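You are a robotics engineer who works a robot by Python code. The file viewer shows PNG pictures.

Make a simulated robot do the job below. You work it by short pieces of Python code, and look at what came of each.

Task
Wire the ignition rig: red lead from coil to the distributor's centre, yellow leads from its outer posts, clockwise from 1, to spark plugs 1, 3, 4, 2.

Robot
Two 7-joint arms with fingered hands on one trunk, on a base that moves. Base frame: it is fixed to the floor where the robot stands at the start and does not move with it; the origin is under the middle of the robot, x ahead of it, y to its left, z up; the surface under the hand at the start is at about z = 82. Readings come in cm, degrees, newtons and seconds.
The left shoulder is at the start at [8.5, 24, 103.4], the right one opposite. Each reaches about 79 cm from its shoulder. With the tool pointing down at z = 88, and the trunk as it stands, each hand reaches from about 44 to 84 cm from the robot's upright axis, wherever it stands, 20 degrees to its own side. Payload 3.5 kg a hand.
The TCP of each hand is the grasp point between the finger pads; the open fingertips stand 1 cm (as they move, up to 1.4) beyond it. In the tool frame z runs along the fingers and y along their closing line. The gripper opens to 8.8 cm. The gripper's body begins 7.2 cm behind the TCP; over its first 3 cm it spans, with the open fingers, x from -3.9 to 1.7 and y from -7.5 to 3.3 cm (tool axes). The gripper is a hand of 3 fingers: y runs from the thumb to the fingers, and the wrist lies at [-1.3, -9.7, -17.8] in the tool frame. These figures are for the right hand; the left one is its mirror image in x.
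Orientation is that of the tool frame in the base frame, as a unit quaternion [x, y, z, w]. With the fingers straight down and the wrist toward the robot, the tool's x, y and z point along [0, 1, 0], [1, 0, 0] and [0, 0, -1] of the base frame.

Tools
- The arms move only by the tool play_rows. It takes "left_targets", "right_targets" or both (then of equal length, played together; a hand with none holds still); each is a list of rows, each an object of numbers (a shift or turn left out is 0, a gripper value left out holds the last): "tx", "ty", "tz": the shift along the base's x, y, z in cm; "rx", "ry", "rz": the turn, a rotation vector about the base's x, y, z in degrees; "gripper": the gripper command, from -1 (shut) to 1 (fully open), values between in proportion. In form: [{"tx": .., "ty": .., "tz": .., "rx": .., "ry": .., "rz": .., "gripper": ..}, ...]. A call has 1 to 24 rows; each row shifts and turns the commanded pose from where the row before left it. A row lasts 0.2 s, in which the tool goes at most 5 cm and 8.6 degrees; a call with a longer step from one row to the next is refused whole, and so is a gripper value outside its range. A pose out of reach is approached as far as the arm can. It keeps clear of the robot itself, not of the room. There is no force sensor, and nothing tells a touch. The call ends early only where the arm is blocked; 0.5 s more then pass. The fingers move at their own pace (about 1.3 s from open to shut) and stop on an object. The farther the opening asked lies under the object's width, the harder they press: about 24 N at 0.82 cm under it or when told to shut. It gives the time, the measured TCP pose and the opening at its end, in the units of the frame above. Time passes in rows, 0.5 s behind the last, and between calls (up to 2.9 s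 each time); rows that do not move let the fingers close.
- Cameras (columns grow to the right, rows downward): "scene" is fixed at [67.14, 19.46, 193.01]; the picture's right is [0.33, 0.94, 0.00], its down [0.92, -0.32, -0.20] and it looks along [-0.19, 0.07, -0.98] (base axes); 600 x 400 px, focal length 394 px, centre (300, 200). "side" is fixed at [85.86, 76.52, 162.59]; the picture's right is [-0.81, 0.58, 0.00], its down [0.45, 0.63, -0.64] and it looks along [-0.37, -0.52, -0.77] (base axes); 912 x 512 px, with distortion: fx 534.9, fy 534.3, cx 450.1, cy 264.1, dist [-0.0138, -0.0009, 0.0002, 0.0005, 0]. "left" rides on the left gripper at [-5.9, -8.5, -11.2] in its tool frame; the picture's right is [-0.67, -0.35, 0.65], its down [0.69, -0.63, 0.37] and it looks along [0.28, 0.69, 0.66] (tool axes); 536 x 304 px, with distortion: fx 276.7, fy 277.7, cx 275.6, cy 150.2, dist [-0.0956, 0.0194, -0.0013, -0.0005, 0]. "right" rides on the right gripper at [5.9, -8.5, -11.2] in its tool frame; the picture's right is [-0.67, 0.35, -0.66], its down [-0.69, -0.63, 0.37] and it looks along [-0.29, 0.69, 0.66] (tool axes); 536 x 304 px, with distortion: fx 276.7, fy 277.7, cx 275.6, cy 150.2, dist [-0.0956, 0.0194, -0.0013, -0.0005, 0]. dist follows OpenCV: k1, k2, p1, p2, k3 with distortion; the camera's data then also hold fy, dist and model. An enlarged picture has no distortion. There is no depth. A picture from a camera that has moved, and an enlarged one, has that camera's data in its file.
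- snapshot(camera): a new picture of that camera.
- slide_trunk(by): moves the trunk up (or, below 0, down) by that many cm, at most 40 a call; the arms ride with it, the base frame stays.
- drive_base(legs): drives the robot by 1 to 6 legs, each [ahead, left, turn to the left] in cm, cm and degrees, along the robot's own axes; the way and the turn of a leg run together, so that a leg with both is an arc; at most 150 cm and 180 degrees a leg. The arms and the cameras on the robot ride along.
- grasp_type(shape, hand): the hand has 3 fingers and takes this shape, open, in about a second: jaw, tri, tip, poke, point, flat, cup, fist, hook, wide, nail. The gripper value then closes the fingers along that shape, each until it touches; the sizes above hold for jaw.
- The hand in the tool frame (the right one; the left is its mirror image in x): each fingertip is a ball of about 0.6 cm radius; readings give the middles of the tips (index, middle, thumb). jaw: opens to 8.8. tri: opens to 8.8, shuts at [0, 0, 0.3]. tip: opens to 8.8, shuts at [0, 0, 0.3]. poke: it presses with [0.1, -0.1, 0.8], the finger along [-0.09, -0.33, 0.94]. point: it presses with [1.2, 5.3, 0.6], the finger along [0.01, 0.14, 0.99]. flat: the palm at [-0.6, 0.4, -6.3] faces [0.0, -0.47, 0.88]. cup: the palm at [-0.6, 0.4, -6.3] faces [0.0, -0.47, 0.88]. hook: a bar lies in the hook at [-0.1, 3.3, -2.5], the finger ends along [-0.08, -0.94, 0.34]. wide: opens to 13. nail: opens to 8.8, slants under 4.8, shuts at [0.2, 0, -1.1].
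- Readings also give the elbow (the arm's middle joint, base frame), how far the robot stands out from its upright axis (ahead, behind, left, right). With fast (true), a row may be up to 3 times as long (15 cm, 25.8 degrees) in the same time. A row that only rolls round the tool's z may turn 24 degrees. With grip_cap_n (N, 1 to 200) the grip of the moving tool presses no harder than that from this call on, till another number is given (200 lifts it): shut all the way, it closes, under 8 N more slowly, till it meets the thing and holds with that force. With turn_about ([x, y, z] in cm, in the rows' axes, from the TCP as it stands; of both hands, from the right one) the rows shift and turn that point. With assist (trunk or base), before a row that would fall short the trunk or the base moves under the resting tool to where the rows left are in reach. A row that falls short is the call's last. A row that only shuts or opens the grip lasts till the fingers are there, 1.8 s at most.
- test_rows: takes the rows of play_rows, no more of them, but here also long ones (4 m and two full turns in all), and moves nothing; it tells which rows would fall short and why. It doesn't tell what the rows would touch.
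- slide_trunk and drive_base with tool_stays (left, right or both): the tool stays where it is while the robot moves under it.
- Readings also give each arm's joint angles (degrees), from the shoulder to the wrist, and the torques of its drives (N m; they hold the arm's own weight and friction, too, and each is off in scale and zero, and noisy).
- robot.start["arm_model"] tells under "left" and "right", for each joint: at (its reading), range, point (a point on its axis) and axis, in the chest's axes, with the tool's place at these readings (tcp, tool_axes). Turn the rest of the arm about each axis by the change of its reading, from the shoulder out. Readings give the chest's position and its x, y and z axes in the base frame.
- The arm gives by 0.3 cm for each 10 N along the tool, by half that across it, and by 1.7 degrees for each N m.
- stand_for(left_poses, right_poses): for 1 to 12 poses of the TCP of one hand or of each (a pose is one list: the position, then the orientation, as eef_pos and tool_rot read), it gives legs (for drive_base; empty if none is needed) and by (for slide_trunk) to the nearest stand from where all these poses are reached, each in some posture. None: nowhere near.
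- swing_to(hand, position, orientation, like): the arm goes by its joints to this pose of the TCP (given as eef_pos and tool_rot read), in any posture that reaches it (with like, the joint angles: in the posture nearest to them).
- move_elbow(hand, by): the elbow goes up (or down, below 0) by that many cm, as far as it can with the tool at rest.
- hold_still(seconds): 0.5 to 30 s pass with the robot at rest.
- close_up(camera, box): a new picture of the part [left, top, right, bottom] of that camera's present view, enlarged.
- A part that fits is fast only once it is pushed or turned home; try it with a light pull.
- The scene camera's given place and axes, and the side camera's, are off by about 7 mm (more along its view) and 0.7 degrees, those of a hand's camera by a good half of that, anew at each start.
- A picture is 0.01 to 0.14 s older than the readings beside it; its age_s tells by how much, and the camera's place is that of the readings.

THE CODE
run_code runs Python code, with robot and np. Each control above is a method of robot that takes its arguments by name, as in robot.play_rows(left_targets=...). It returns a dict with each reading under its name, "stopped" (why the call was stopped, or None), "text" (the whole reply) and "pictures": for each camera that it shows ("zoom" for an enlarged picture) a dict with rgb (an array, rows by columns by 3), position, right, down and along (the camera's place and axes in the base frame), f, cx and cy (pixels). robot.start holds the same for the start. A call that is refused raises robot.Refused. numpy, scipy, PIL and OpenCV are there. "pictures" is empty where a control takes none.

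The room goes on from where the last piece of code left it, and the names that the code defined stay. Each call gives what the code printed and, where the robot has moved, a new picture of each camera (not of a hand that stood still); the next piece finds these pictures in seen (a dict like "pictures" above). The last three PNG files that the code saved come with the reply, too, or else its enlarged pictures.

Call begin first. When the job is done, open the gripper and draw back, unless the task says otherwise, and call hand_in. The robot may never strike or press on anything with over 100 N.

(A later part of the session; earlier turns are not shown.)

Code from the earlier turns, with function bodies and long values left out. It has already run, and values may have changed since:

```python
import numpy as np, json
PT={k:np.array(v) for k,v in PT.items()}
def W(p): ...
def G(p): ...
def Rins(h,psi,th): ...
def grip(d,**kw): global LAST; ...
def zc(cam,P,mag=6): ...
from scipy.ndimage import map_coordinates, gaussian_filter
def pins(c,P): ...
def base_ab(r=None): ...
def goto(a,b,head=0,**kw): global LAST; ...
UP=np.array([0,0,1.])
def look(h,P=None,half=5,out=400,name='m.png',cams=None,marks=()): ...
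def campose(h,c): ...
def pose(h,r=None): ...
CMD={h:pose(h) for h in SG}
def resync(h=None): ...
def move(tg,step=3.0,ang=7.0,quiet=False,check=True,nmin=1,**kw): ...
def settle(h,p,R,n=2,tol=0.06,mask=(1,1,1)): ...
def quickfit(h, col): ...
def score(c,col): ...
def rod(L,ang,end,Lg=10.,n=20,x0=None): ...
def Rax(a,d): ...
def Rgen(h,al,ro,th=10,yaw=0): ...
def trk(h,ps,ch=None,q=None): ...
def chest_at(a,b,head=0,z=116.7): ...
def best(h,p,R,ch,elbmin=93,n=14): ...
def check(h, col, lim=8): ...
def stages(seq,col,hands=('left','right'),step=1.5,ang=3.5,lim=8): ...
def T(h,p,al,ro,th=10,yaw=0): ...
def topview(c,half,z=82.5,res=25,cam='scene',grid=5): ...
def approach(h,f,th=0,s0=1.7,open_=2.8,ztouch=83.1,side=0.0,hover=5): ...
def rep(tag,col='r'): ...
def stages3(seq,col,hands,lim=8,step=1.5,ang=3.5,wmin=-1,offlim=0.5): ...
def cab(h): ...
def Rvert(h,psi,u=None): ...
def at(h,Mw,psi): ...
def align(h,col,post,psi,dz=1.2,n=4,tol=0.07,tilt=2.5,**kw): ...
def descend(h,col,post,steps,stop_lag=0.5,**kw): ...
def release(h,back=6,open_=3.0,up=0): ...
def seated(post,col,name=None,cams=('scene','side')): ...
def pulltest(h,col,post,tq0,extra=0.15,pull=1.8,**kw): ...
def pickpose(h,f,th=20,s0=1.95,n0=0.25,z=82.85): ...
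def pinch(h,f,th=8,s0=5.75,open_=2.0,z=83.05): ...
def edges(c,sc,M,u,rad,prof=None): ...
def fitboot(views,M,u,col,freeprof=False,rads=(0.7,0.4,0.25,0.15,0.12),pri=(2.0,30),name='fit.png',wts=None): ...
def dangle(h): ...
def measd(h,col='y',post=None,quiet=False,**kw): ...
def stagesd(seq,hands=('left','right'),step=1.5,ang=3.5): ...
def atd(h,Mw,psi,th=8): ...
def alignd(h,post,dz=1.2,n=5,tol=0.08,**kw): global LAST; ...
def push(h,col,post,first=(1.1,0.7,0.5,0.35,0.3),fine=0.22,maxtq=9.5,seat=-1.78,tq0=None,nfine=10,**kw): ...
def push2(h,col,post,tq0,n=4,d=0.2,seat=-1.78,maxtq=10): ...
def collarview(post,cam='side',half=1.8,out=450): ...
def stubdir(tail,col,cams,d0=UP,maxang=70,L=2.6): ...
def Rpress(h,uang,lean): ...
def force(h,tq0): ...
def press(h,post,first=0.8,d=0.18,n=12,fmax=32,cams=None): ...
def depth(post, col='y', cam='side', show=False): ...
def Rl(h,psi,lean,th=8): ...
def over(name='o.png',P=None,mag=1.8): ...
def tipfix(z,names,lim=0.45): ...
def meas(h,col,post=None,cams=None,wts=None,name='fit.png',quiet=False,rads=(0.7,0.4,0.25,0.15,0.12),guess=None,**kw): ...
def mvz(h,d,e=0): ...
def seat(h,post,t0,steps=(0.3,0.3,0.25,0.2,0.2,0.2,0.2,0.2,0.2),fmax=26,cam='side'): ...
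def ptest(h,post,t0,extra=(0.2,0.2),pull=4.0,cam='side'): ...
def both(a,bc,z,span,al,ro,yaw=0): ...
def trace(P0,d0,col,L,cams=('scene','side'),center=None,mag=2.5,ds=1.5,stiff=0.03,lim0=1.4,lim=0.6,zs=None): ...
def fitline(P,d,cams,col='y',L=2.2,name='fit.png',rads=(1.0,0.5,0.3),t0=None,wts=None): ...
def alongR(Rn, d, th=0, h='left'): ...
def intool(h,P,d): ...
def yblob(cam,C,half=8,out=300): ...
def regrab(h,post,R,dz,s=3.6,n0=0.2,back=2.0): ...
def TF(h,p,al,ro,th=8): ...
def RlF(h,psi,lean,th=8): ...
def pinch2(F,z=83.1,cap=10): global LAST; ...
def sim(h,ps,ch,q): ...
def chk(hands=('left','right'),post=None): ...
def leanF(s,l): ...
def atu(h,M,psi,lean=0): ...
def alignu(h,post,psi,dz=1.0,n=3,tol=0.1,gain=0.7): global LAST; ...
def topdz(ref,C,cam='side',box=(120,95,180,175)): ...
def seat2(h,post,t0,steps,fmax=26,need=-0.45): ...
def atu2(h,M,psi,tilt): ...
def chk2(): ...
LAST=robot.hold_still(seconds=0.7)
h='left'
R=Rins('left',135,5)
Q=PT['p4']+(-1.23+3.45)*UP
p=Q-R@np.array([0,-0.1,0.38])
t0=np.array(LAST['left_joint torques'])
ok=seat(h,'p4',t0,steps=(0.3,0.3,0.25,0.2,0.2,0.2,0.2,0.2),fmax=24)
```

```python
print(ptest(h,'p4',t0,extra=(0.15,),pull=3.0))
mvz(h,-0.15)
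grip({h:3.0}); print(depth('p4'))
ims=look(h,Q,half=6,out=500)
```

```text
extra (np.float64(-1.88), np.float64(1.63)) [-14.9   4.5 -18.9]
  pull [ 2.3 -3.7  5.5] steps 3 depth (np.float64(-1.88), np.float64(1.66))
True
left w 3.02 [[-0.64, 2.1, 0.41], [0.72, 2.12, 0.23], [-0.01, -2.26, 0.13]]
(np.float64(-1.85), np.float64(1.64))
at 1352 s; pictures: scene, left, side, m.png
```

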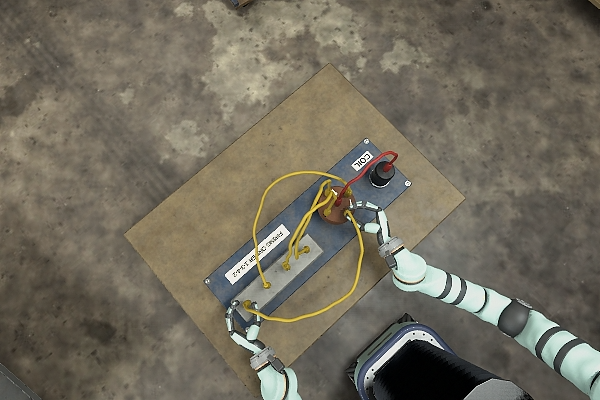

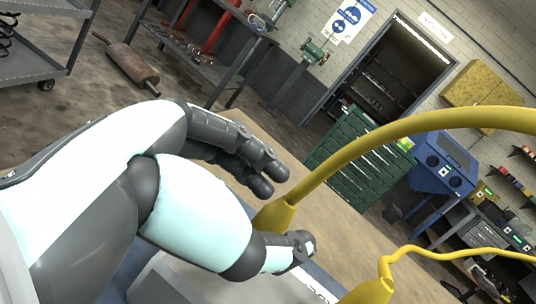

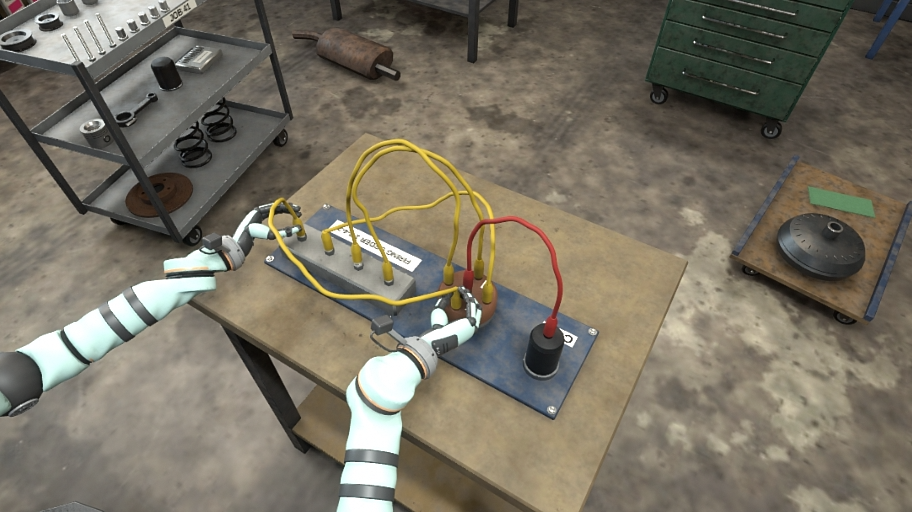

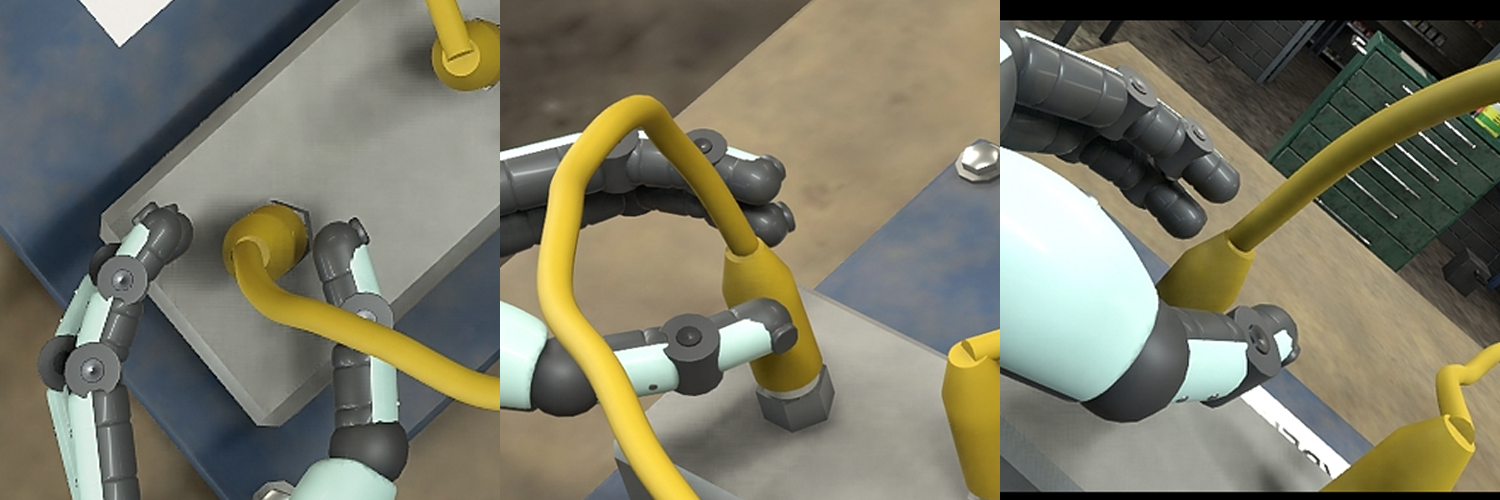

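```python
p,Rl=CMD['left']
move({'left':(p-6*Rl[:,2]*np.array([1,1,0]),Rl)},step=1.0)
p,Rl=CMD['left']
move({'left':(p+W([6,-8,2])-W([0,0,0]),Rl)},step=2.0)
grip({'right':2.0})
print(depth('C'),depth('p4'))
over()
ims=look('right',PT['C']+2*UP,half=6,out=500)
```

```text
left at [ 68.83 -26.86  92.17] err [-0.13 -0.13 -0.08] rot 0.2 w 3.02 q [ 24.  31. -14.  85.  -7. -14. 135.] elb [116. -39.  93.]
left at [ 75.07 -35.18  94.16] err [ 0.11 -0.45 -0.08] rot 0.2 w 3.02 q [ 11.  46.  -9.  97.   2. -11. 136.] elb [123. -47.  96.]
right w 2.14 [[0.68, 1.61, 0.28], [-0.66, 1.47, 0.29], [-0.02, -1.97, 0.28]]
(np.float64(-1.95), np.float64(1.39)) (np.float64(-1.85), np.float64(1.55))
(400, 600, 3) (514, 912, 3)
at 1356 s; pictures: scene, right, left, side, o.png, m.png
```

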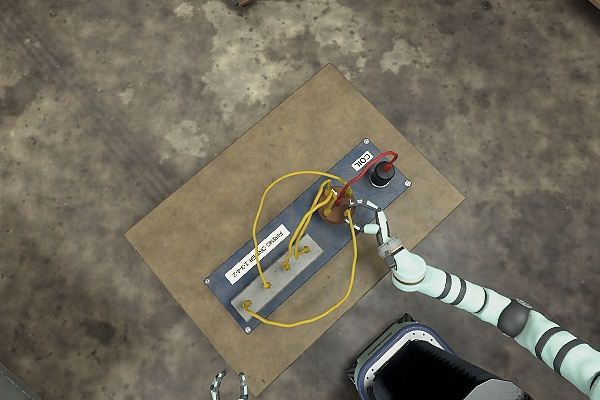

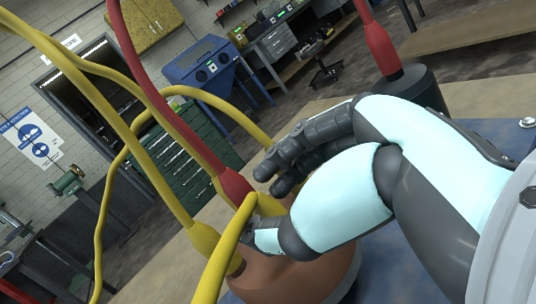

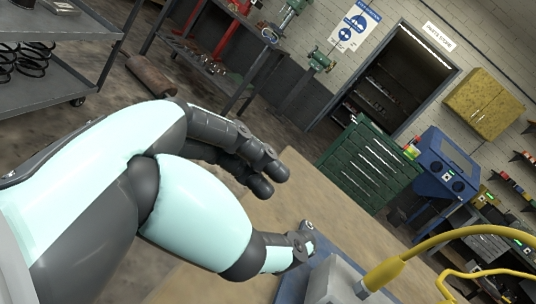

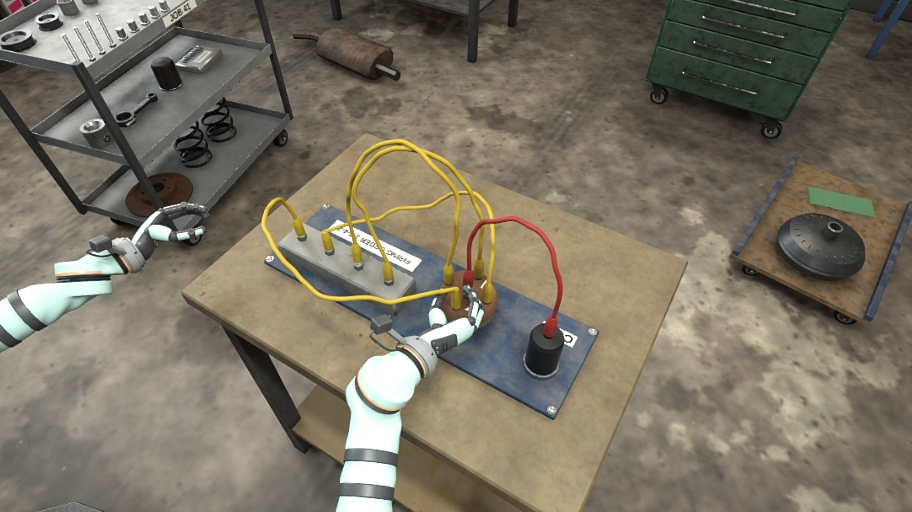

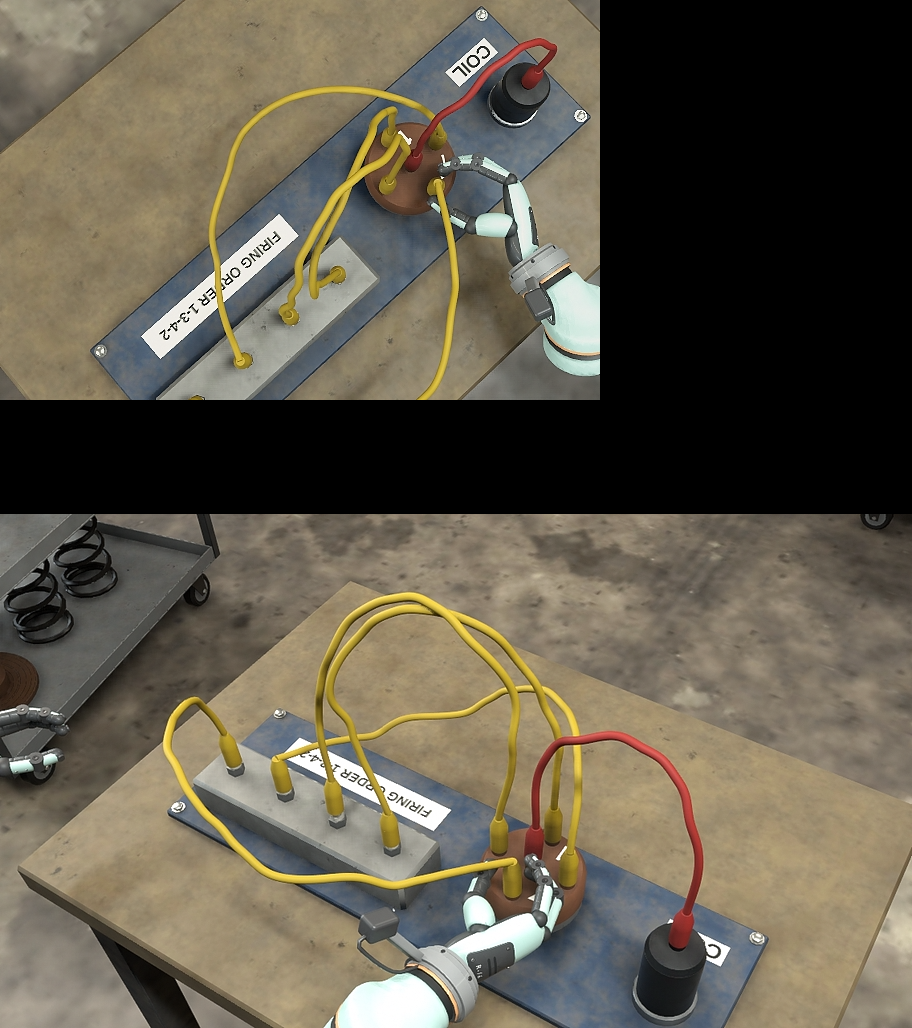

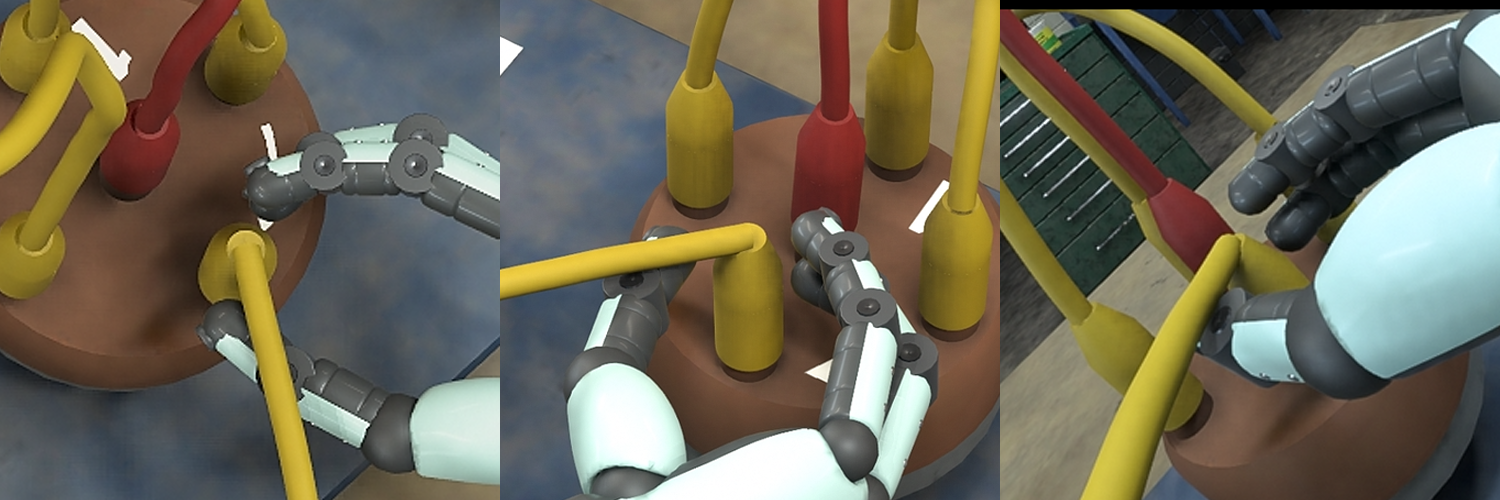

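```python
p,Rr=CMD['right']
move({'right':(p-5*Rr[:,2]*np.array([1,1,0])-0.3*UP,Rr)},step=0.7)
p,Rr=CMD['right']
move({'right':(p+W([6,7,3])-W([0,0,0]),Rr)},step=2.0)
robot.hold_still(seconds=1.0)
print(depth('C'),depth('p4'),depth('p2'))
over(P=W([66,-3,92]),mag=2.0)
```

```text
right at [69.36 14.46 94.4 ] err [-0.12 -0.3   0.06] rot 0.2 w 1.95 q [ 28.  13. -19.  92. -27. -48. 154.] elb [115.  26.  90.]
right at [75.43 21.58 97.47] err [-0.04 -0.18  0.14] rot 0.2 w 1.95 q [ 17.  20. -12. 111. -12. -51. 142.] elb [121.  32.  89.]
(np.float64(-1.95), np.float64(1.32)) (np.float64(-1.88), np.float64(1.59)) (np.float64(-1.18), np.float64(1.69))
(400, 600, 3) (514, 912, 3)
at 1361 s; pictures: scene, right, side, o.png
```

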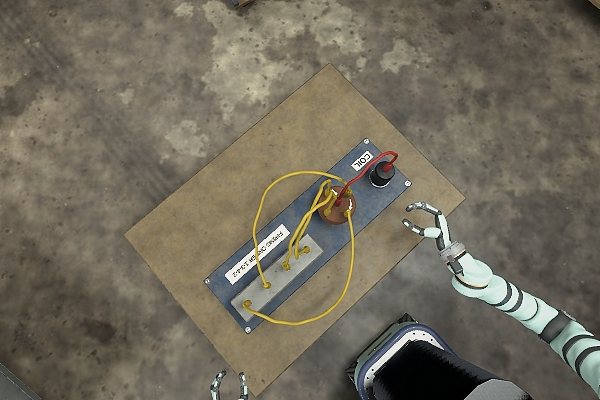

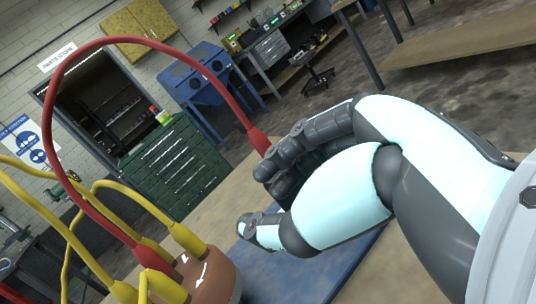

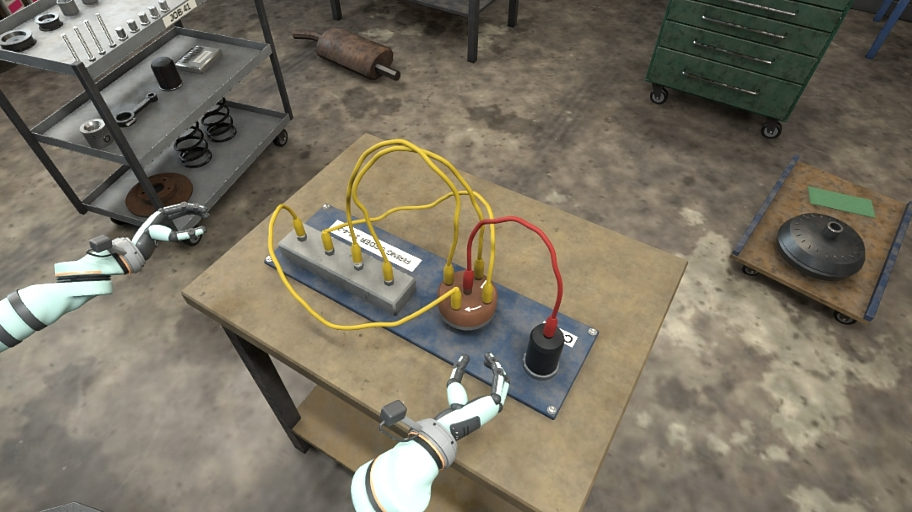

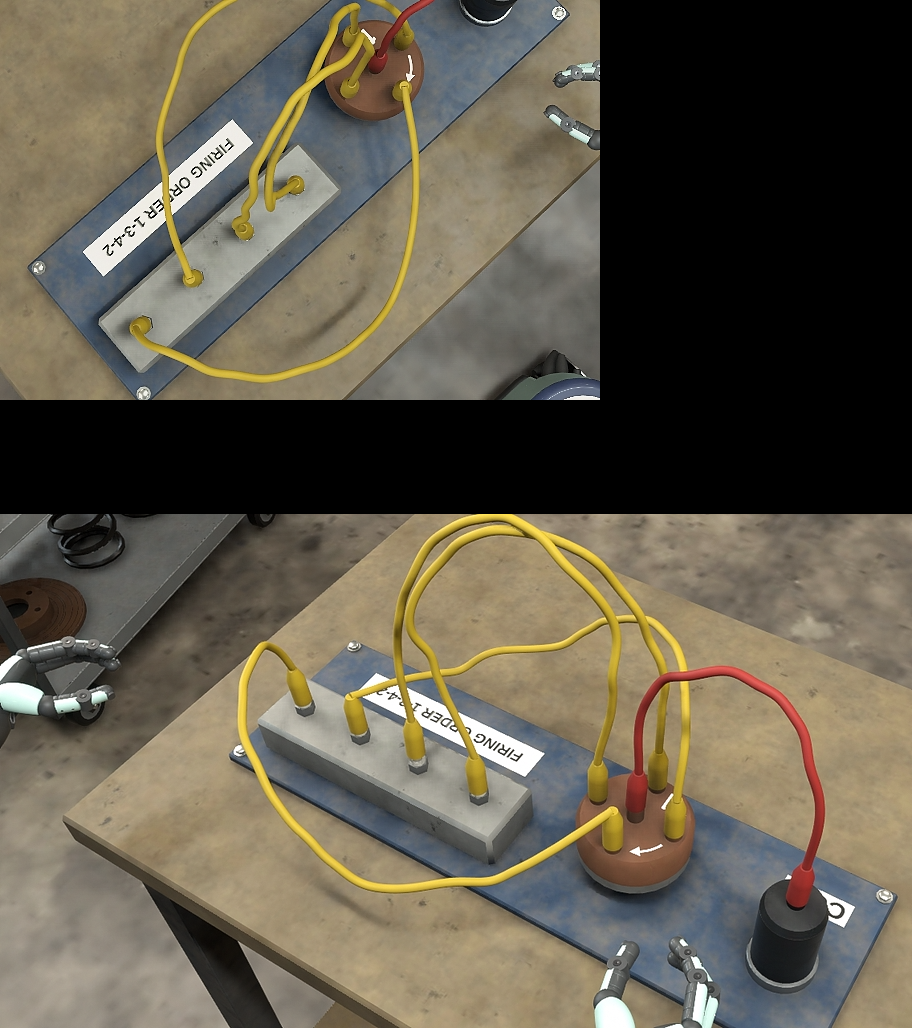

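```python
P=W([70,-5,90])
za=zc('scene',P,2.6); zb=zc('side',P,2.0)
sa=score(za,'y'); sb=score(zb,'y'); print(sa.min(),sa.max(),sb.max())
A_,B_,Z_=np.meshgrid(np.arange(66,86,0.25),np.arange(-24,12.1,2.0),np.arange(82,104,0.25),indexing='ij')
g=np.stack([A_,B_,Z_],-1).reshape(-1,3); Mw=np.stack([W([1,0,0])-W([0,0,0]),W([0,1,0])-W([0,0,0]),W([0,0,1])-W([0,0,0])]); w=g@Mw+W([0,0,0])
ua=pins(za,w); ub=pins(zb,w)
va=map_coordinates(sa,[ua[:,1],ua[:,0]],order=1); vb=map_coordinates(sb,[ub[:,1],ub[:,0]],order=1)
v=np.minimum(va,vb).reshape(A_.shape)
for j in range(v.shape[1]):
    m=v[:,j,:]>0.6*v.max()
    if m.any(): print(B_[0,j,0],'a %.1f-%.1f z %.1f-%.1f'%(A_[:,j,:][m].min(),A_[:,j,:][m].max(),Z_[:,j,:][m].min(),Z_[:,j,:][m].max()))
print(base_ab())
```

```text
-1.0000000000000004 1.0000000000000004 1.0000000000000004
-22.0 a 66.0-67.0 z 96.8-98.0
-20.0 a 69.5-73.2 z 84.8-100.2
-18.0 a 73.0-74.5 z 90.5-100.8
-16.0 a 75.2-76.0 z 96.8-100.8
-14.0 a 76.2-77.0 z 95.8-103.8
-12.0 a 78.0-78.2 z 95.2-100.0
-10.0 a 78.8-79.0 z 94.2-97.0
-8.0 a 79.0-79.2 z 94.5-96.0
-6.0 a 79.2-79.5 z 92.5-94.5
-4.0 a 79.0-79.2 z 91.8-93.0
-2.0 a 78.5-78.8 z 90.8-91.8
0.0 a 77.5-77.8 z 90.8-91.5
2.0 a 76.2-76.5 z 91.2-91.8
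4.0 a 74.5-74.8 z 91.2-92.0
6.0 a 73.0-73.0 z 91.2-91.5
8.0 a 70.5-70.8 z 92.2-92.8
10.0 a 67.5-67.8 z 93.5-94.0
[ 133.87   -1.81 -180.35]
at 1361 s; pictures: 4232_zoom.png, 4233_zoom.png
```

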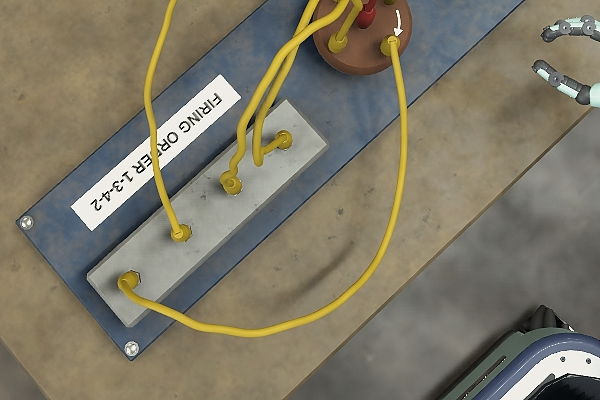

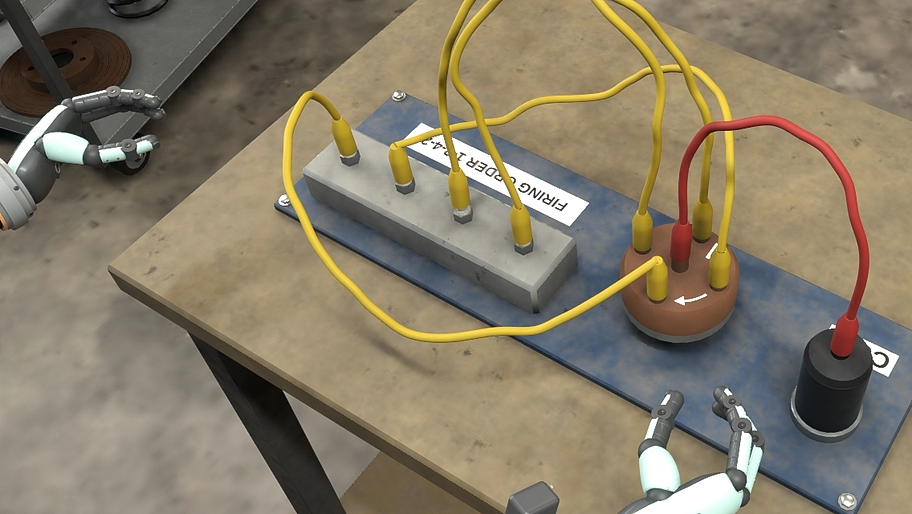

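```python
pl,Rl=CMD['left']; pr,Rr=CMD['right']
move({'left':(W([77,-35,110]),Rins('left',145,20)),'right':(W([80,22,106]),Rr)},step=2.5,ang=5)
goto(131,17,180); resync('left'); resync('right')
for h in('left','right'): print(h,G(pose(h)[0]))
Q=PT['p2']+(-1.18+3.5)*UP
for psi,th in[(155,12),(162,12),(170,12),(162,25)]:
    R=Rins('left',psi,th); print(psi,th); trk('left',[(W([70,-11,104]),Rins('left',psi,25)),(Q,R)])
over(P=W([66,-3,92]),mag=1.6)
```

```text
left at [ 76.99 -35.41 109.79] err [-0.01 -0.41 -0.21] rot 0.4 w 3.02 q [ 22.  69.  -7. 121.  39. -64. 150.] elb [119. -53. 107.]
right at [ 80.01  21.82 106.21] err [ 0.01 -0.18  0.21] rot 0.2 w 1.95 q [ 18.  22.  -8. 129.   6. -72. 137.] elb [121.  33.  90.]
base [ 131.14   17.5  -180.85] stopped None
left [ 74.   -16.33 109.86]
right [ 77.07  41.04 106.06]
155 12
   [ 70. -11. 104.] [ 34.  48. -20. 114.  27. -86. 156.] step 8 marg 16 elb [110. -26. 100.] wr [ 89.  -9. 110.]
   [65. -9. 93.] [ 30.  31. -23.  88. -17. -51. 165.] step 10 marg 7 elb [111. -20.  94.] wr [85. -8. 95.]
162 12
   [ 70. -11. 104.] [ 36.  43. -21. 113.  24. -97. 161.] step 13 marg 10 elb [109. -24.  99.] wr [ 89.  -7. 110.]
   [65. -9. 93.] [ 31.  27. -22.  87. -20. -60. 169.] step 11 marg 3 elb [110. -17.  93.] wr [84. -5. 95.]
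170 12
   [ 70. -11. 104.] [  38.   36.  -20.  111.   20. -107.  166.] step 13 marg 6 elb [107. -21.  98.] wr [ 88.  -4. 110.]
   [65. -9. 93.] [ 31.  18. -17.  85. -27. -66. 169.] step 12 marg 3 elb [110. -13.  92.] wr [84. -3. 95.]
162 25
   [ 70. -11. 104.] [ 36.  43. -21. 113.  24. -97. 161.] step 13 marg 10 elb [109. -24.  99.] wr [ 89.  -7. 110.]
   [65. -9. 93.] [ 36.  32. -26.  90.   2. -74. 161.] step 5 marg 11 elb [108. -19.  96.] wr [83. -5. 99.]
(400, 600, 3) (514, 912, 3)
at 1365 s; pictures: scene, right, left, side, o.png
```

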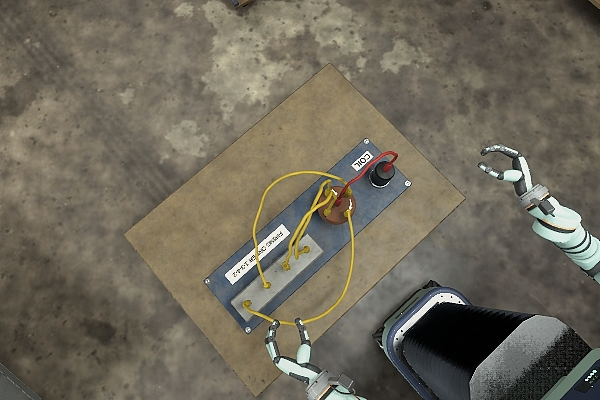

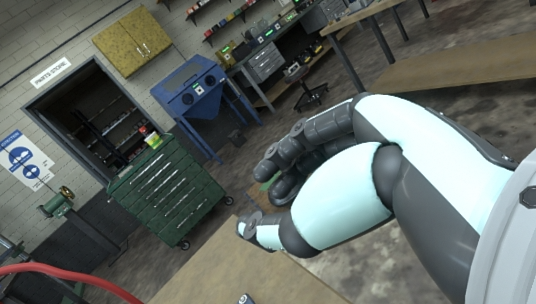

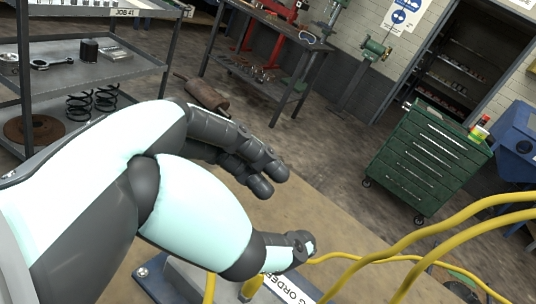

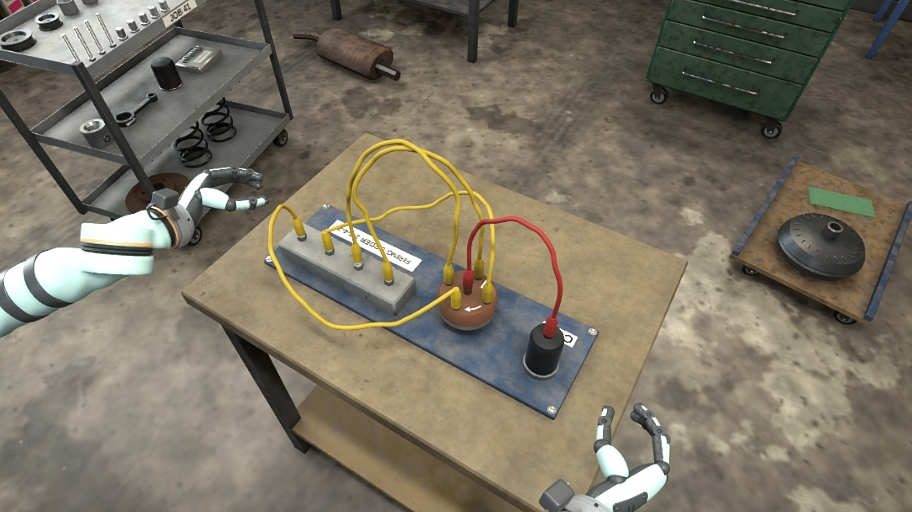

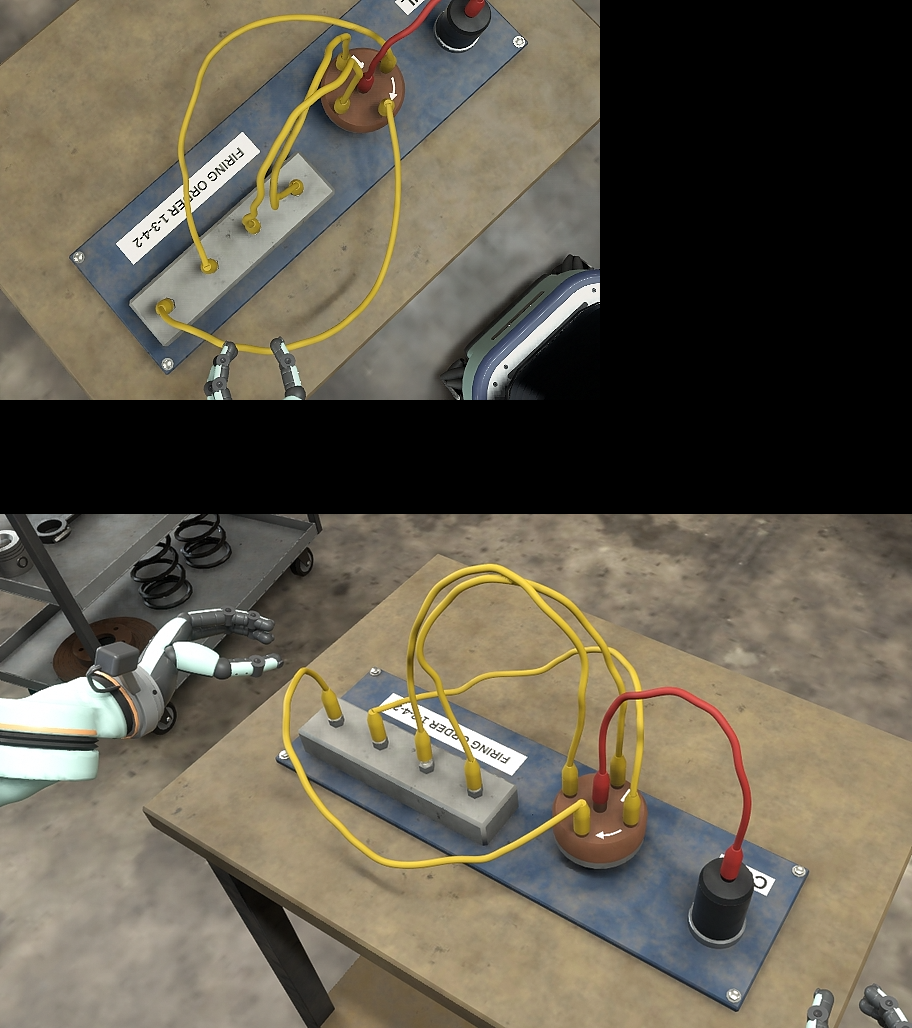

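```python
h='left'
move({h:(W([71,-11.3,106]),Rins(h,160,25))},step=2,ang=4)
move({h:(W([68.5,-10.4,97]),Rins(h,160,25))},step=1.2,ang=4)
over(P=W([70,-7,92]),mag=2.4)
```

```text
left at [ 71.17 -11.25 106.12] err [0.17 0.05 0.12] rot 0.3 w 3.02 q [ 34.  39. -12. 118.  27. -99. 152.] elb [109. -23.  97.]
left at [ 68.59 -10.51  97.01] err [ 0.09 -0.11  0.01] rot 0.2 w 3.02 q [ 28.  32. -16. 106.   8. -80. 149.] elb [111. -20.  94.]
(400, 600, 3) (514, 912, 3)
at 1368 s; pictures: scene, left, side, o.png
```

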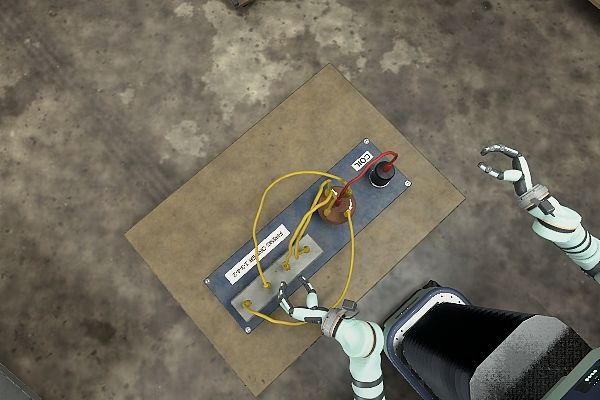

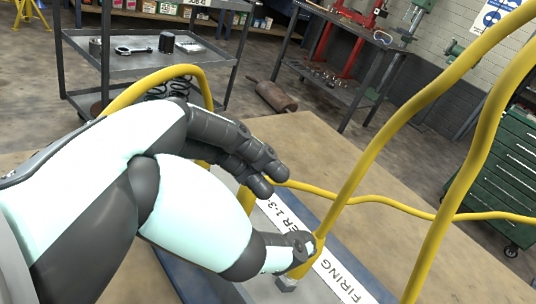

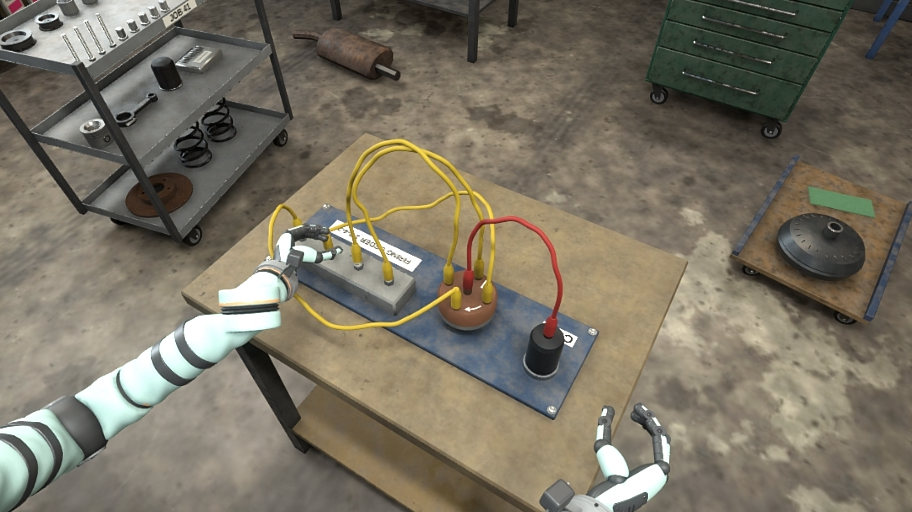

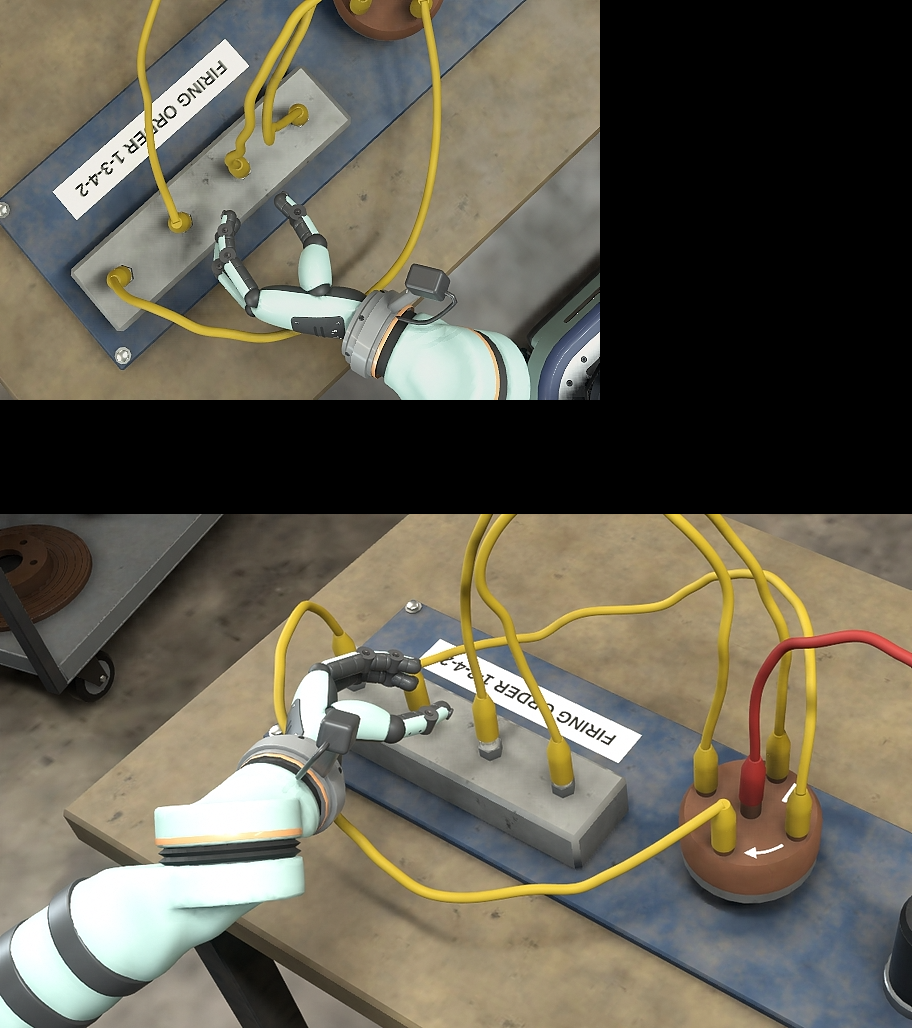

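```python
R=Rins(h,160,15)
Q=PT['p2']+(-1.18+3.5)*UP; p=Q-R@np.array([0,-0.1,0.38])
move({h:(p-2.5*R[:,2],R)},step=0.7,ang=2)
regrab(h,'p2',R,-1.18,s=3.5,n0=0.38,back=2.0)
print(depth('p2'),depth('p4'),depth('C'))
over(P=W([70,-7,92]),mag=2.4)
ims=look(h,Q,half=3,out=450,marks=[Q,pose(h)[0]])
```

```text
left at [ 67.24 -10.11  93.83] err [ 0.08 -0.06  0.27] rot 0.3 w 3.02 q [ 24.  22. -12.  98. -13. -58. 149.] elb [113. -16.  91.]
err [-0.21  0.05 -0.01]
(np.float64(-1.2), np.float64(0.5)) (np.float64(-1.85), np.float64(1.57)) (np.float64(-1.95), np.float64(1.28))
(400, 600, 3) (514, 912, 3)
at 1375 s; pictures: scene, left, side, o.png, m.png
```

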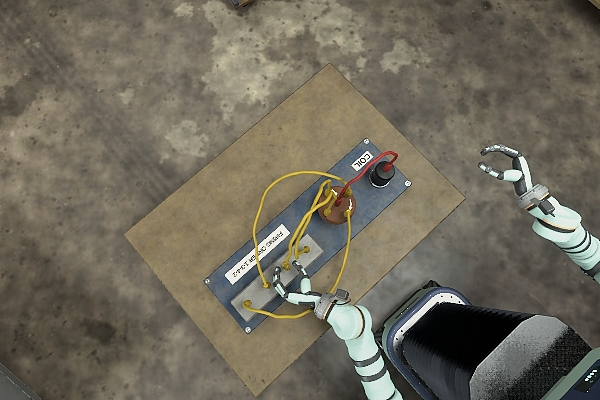

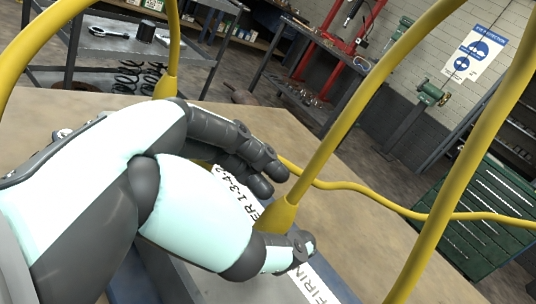

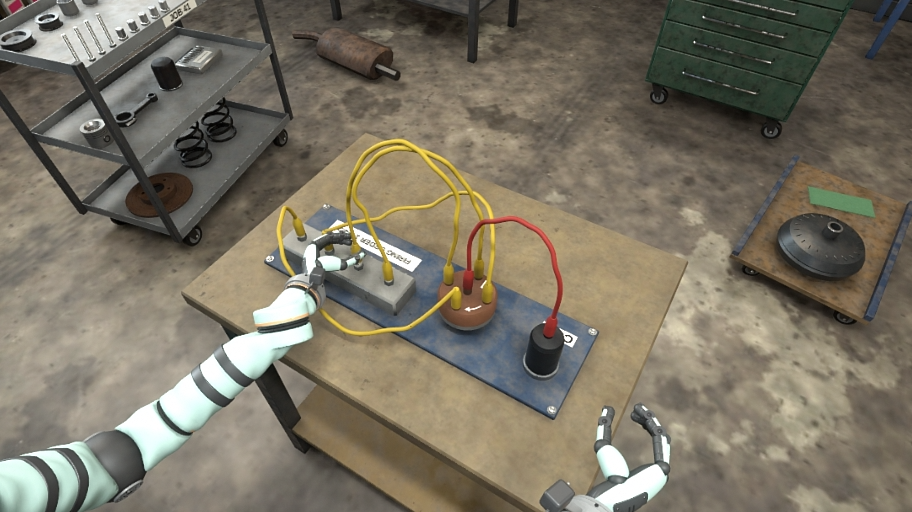

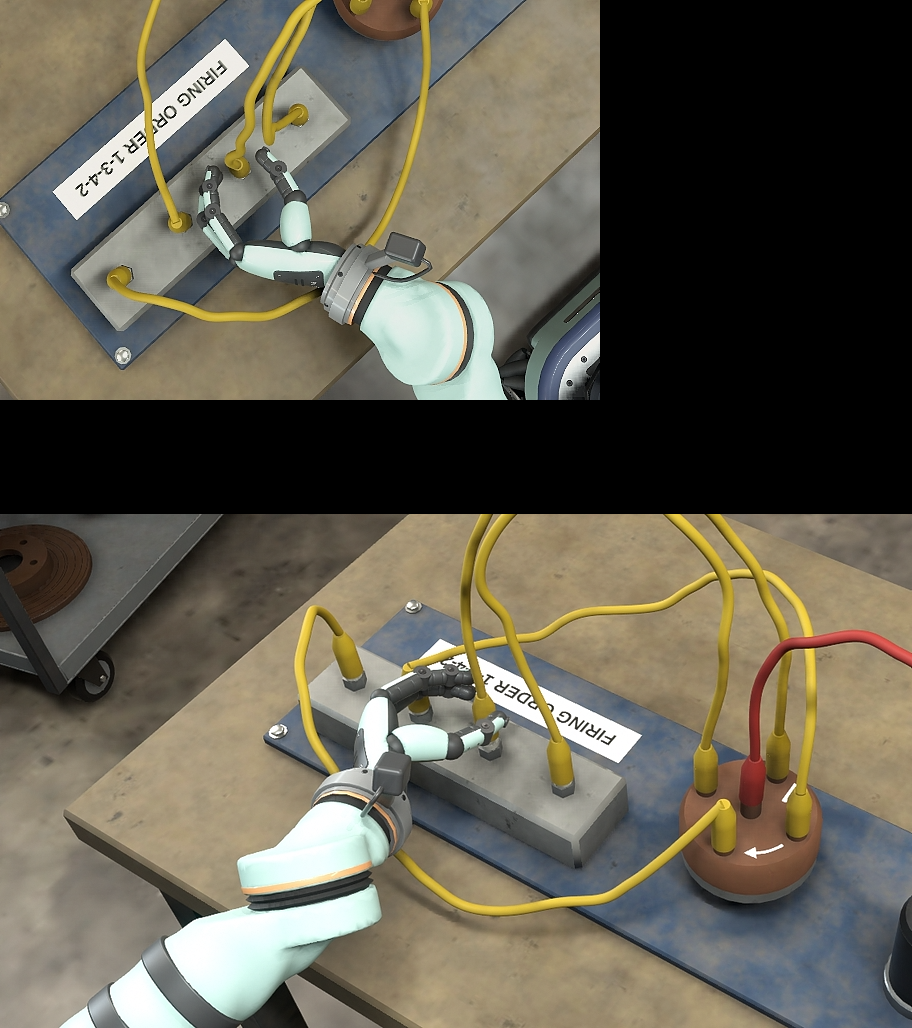

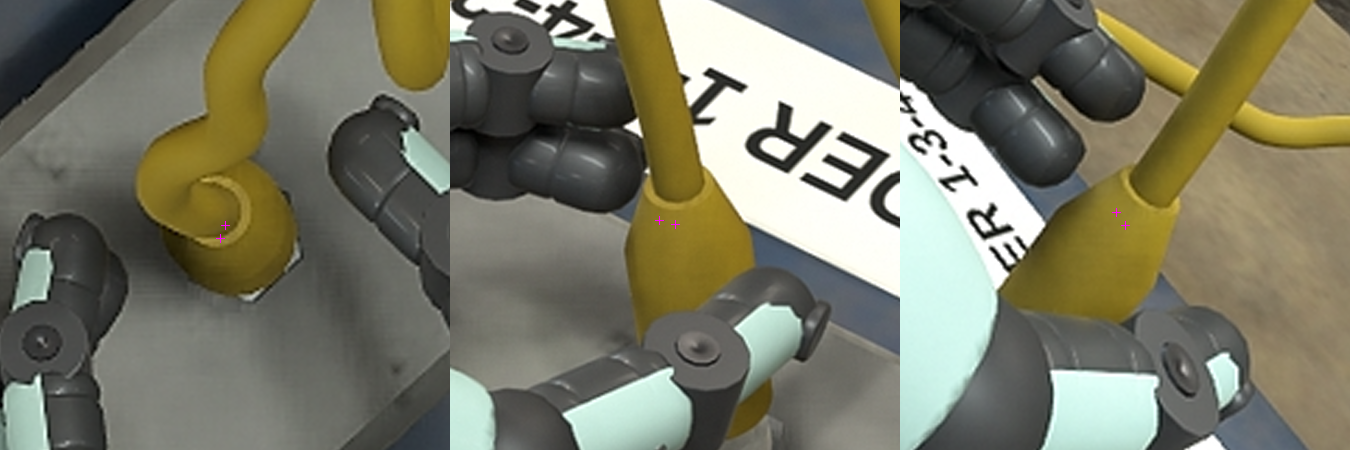

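```python
t0=np.array(LAST['left_joint torques'])
grip({h:0},grip_cap_n=22)
print(force(h,t0).round(1),depth('p2'),G(pose(h)[0]))
ims=look(h,Q-1*UP,half=4,out=500,marks=[Q,pose(h)[0]])
```

```text
left w 0.78 [[-0.48, 0.67, 0.22], [0.73, 1.13, 0.32], [-0.07, -1.07, 0.2]]
[-4.1  0.4 -3.3] (np.float64(-1.23), np.float64(1.77)) [64.87 -9.13 93.07]
at 1376 s; pictures: scene, left, side, m.png
```

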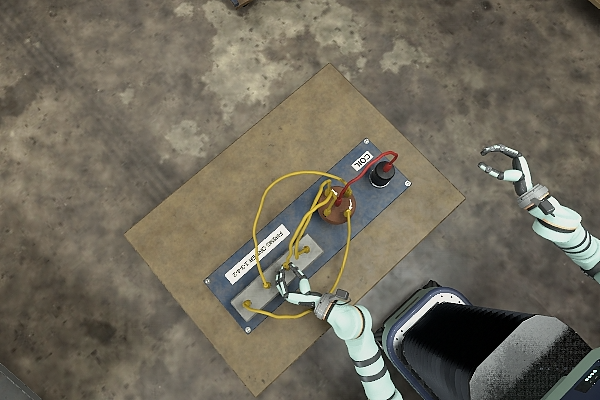

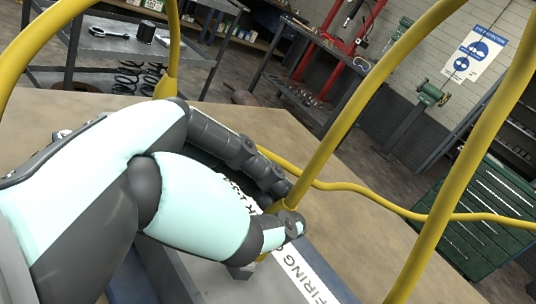

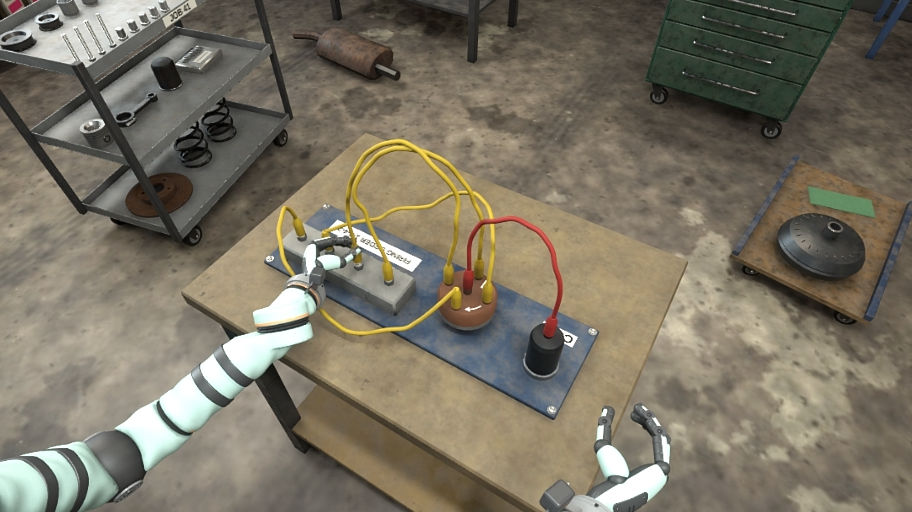

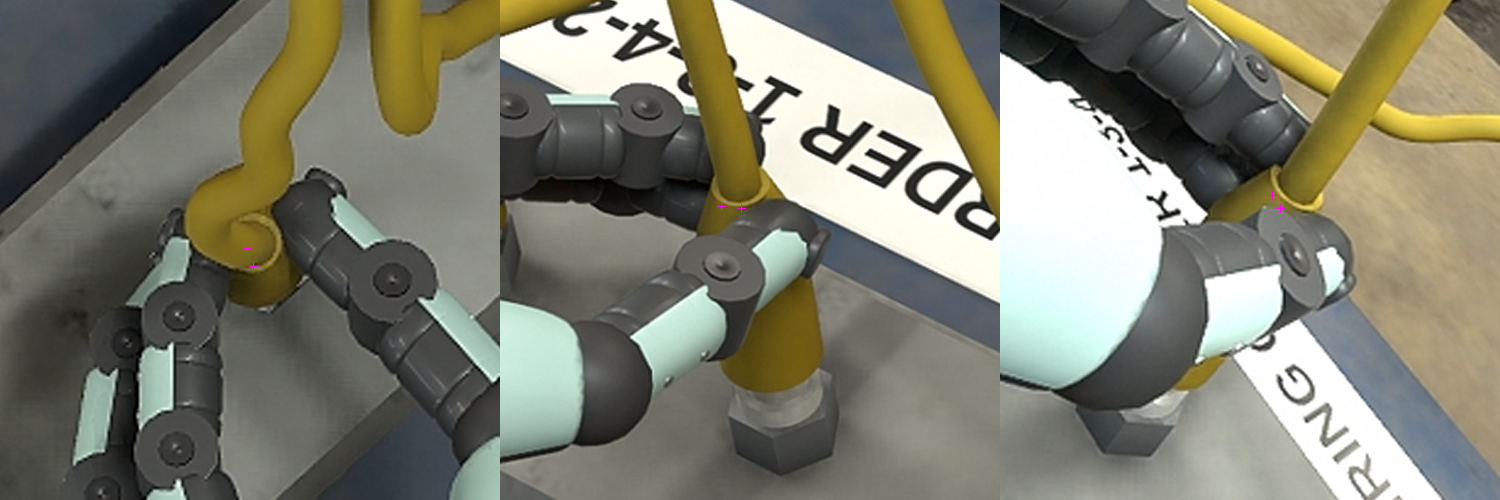

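```python
ok=seat(h,'p2',t0,steps=(0.3,0.3,0.25,0.2,0.2,0.2,0.2,0.2),fmax=24); print(ok)
```

```text
cmd -0.30 hand -0.22 depth (np.float64(-1.23), np.float64(1.8)) slip 0.22 F [-6.9  2.1 -7.2] w 0.57
  cmd -0.60 hand -0.42 depth (np.float64(-1.33), np.float64(1.74)) slip 0.32 F [ -8.7   3.1 -11.2] w 0.55
  cmd -0.85 hand -0.50 depth (np.float64(-1.43), np.float64(1.7)) slip 0.30 F [-14.1   3.5 -15.5] w 0.52
  cmd -1.05 hand -0.48 depth (np.float64(-1.45), np.float64(1.73)) slip 0.26 F [-17.8   2.2 -17.9] w 0.52
  cmd -1.25 hand -0.52 depth (np.float64(-1.5), np.float64(1.68)) slip 0.25 F [-19.4   3.1 -21.8] w 0.51
  cmd -1.45 hand -1.00 depth (np.float64(-1.9), np.float64(1.82)) slip 0.33 F [-18.6   4.2 -19. ] w 0.5
True
at 1380 s; pictures: scene, left, side, fit.png
```

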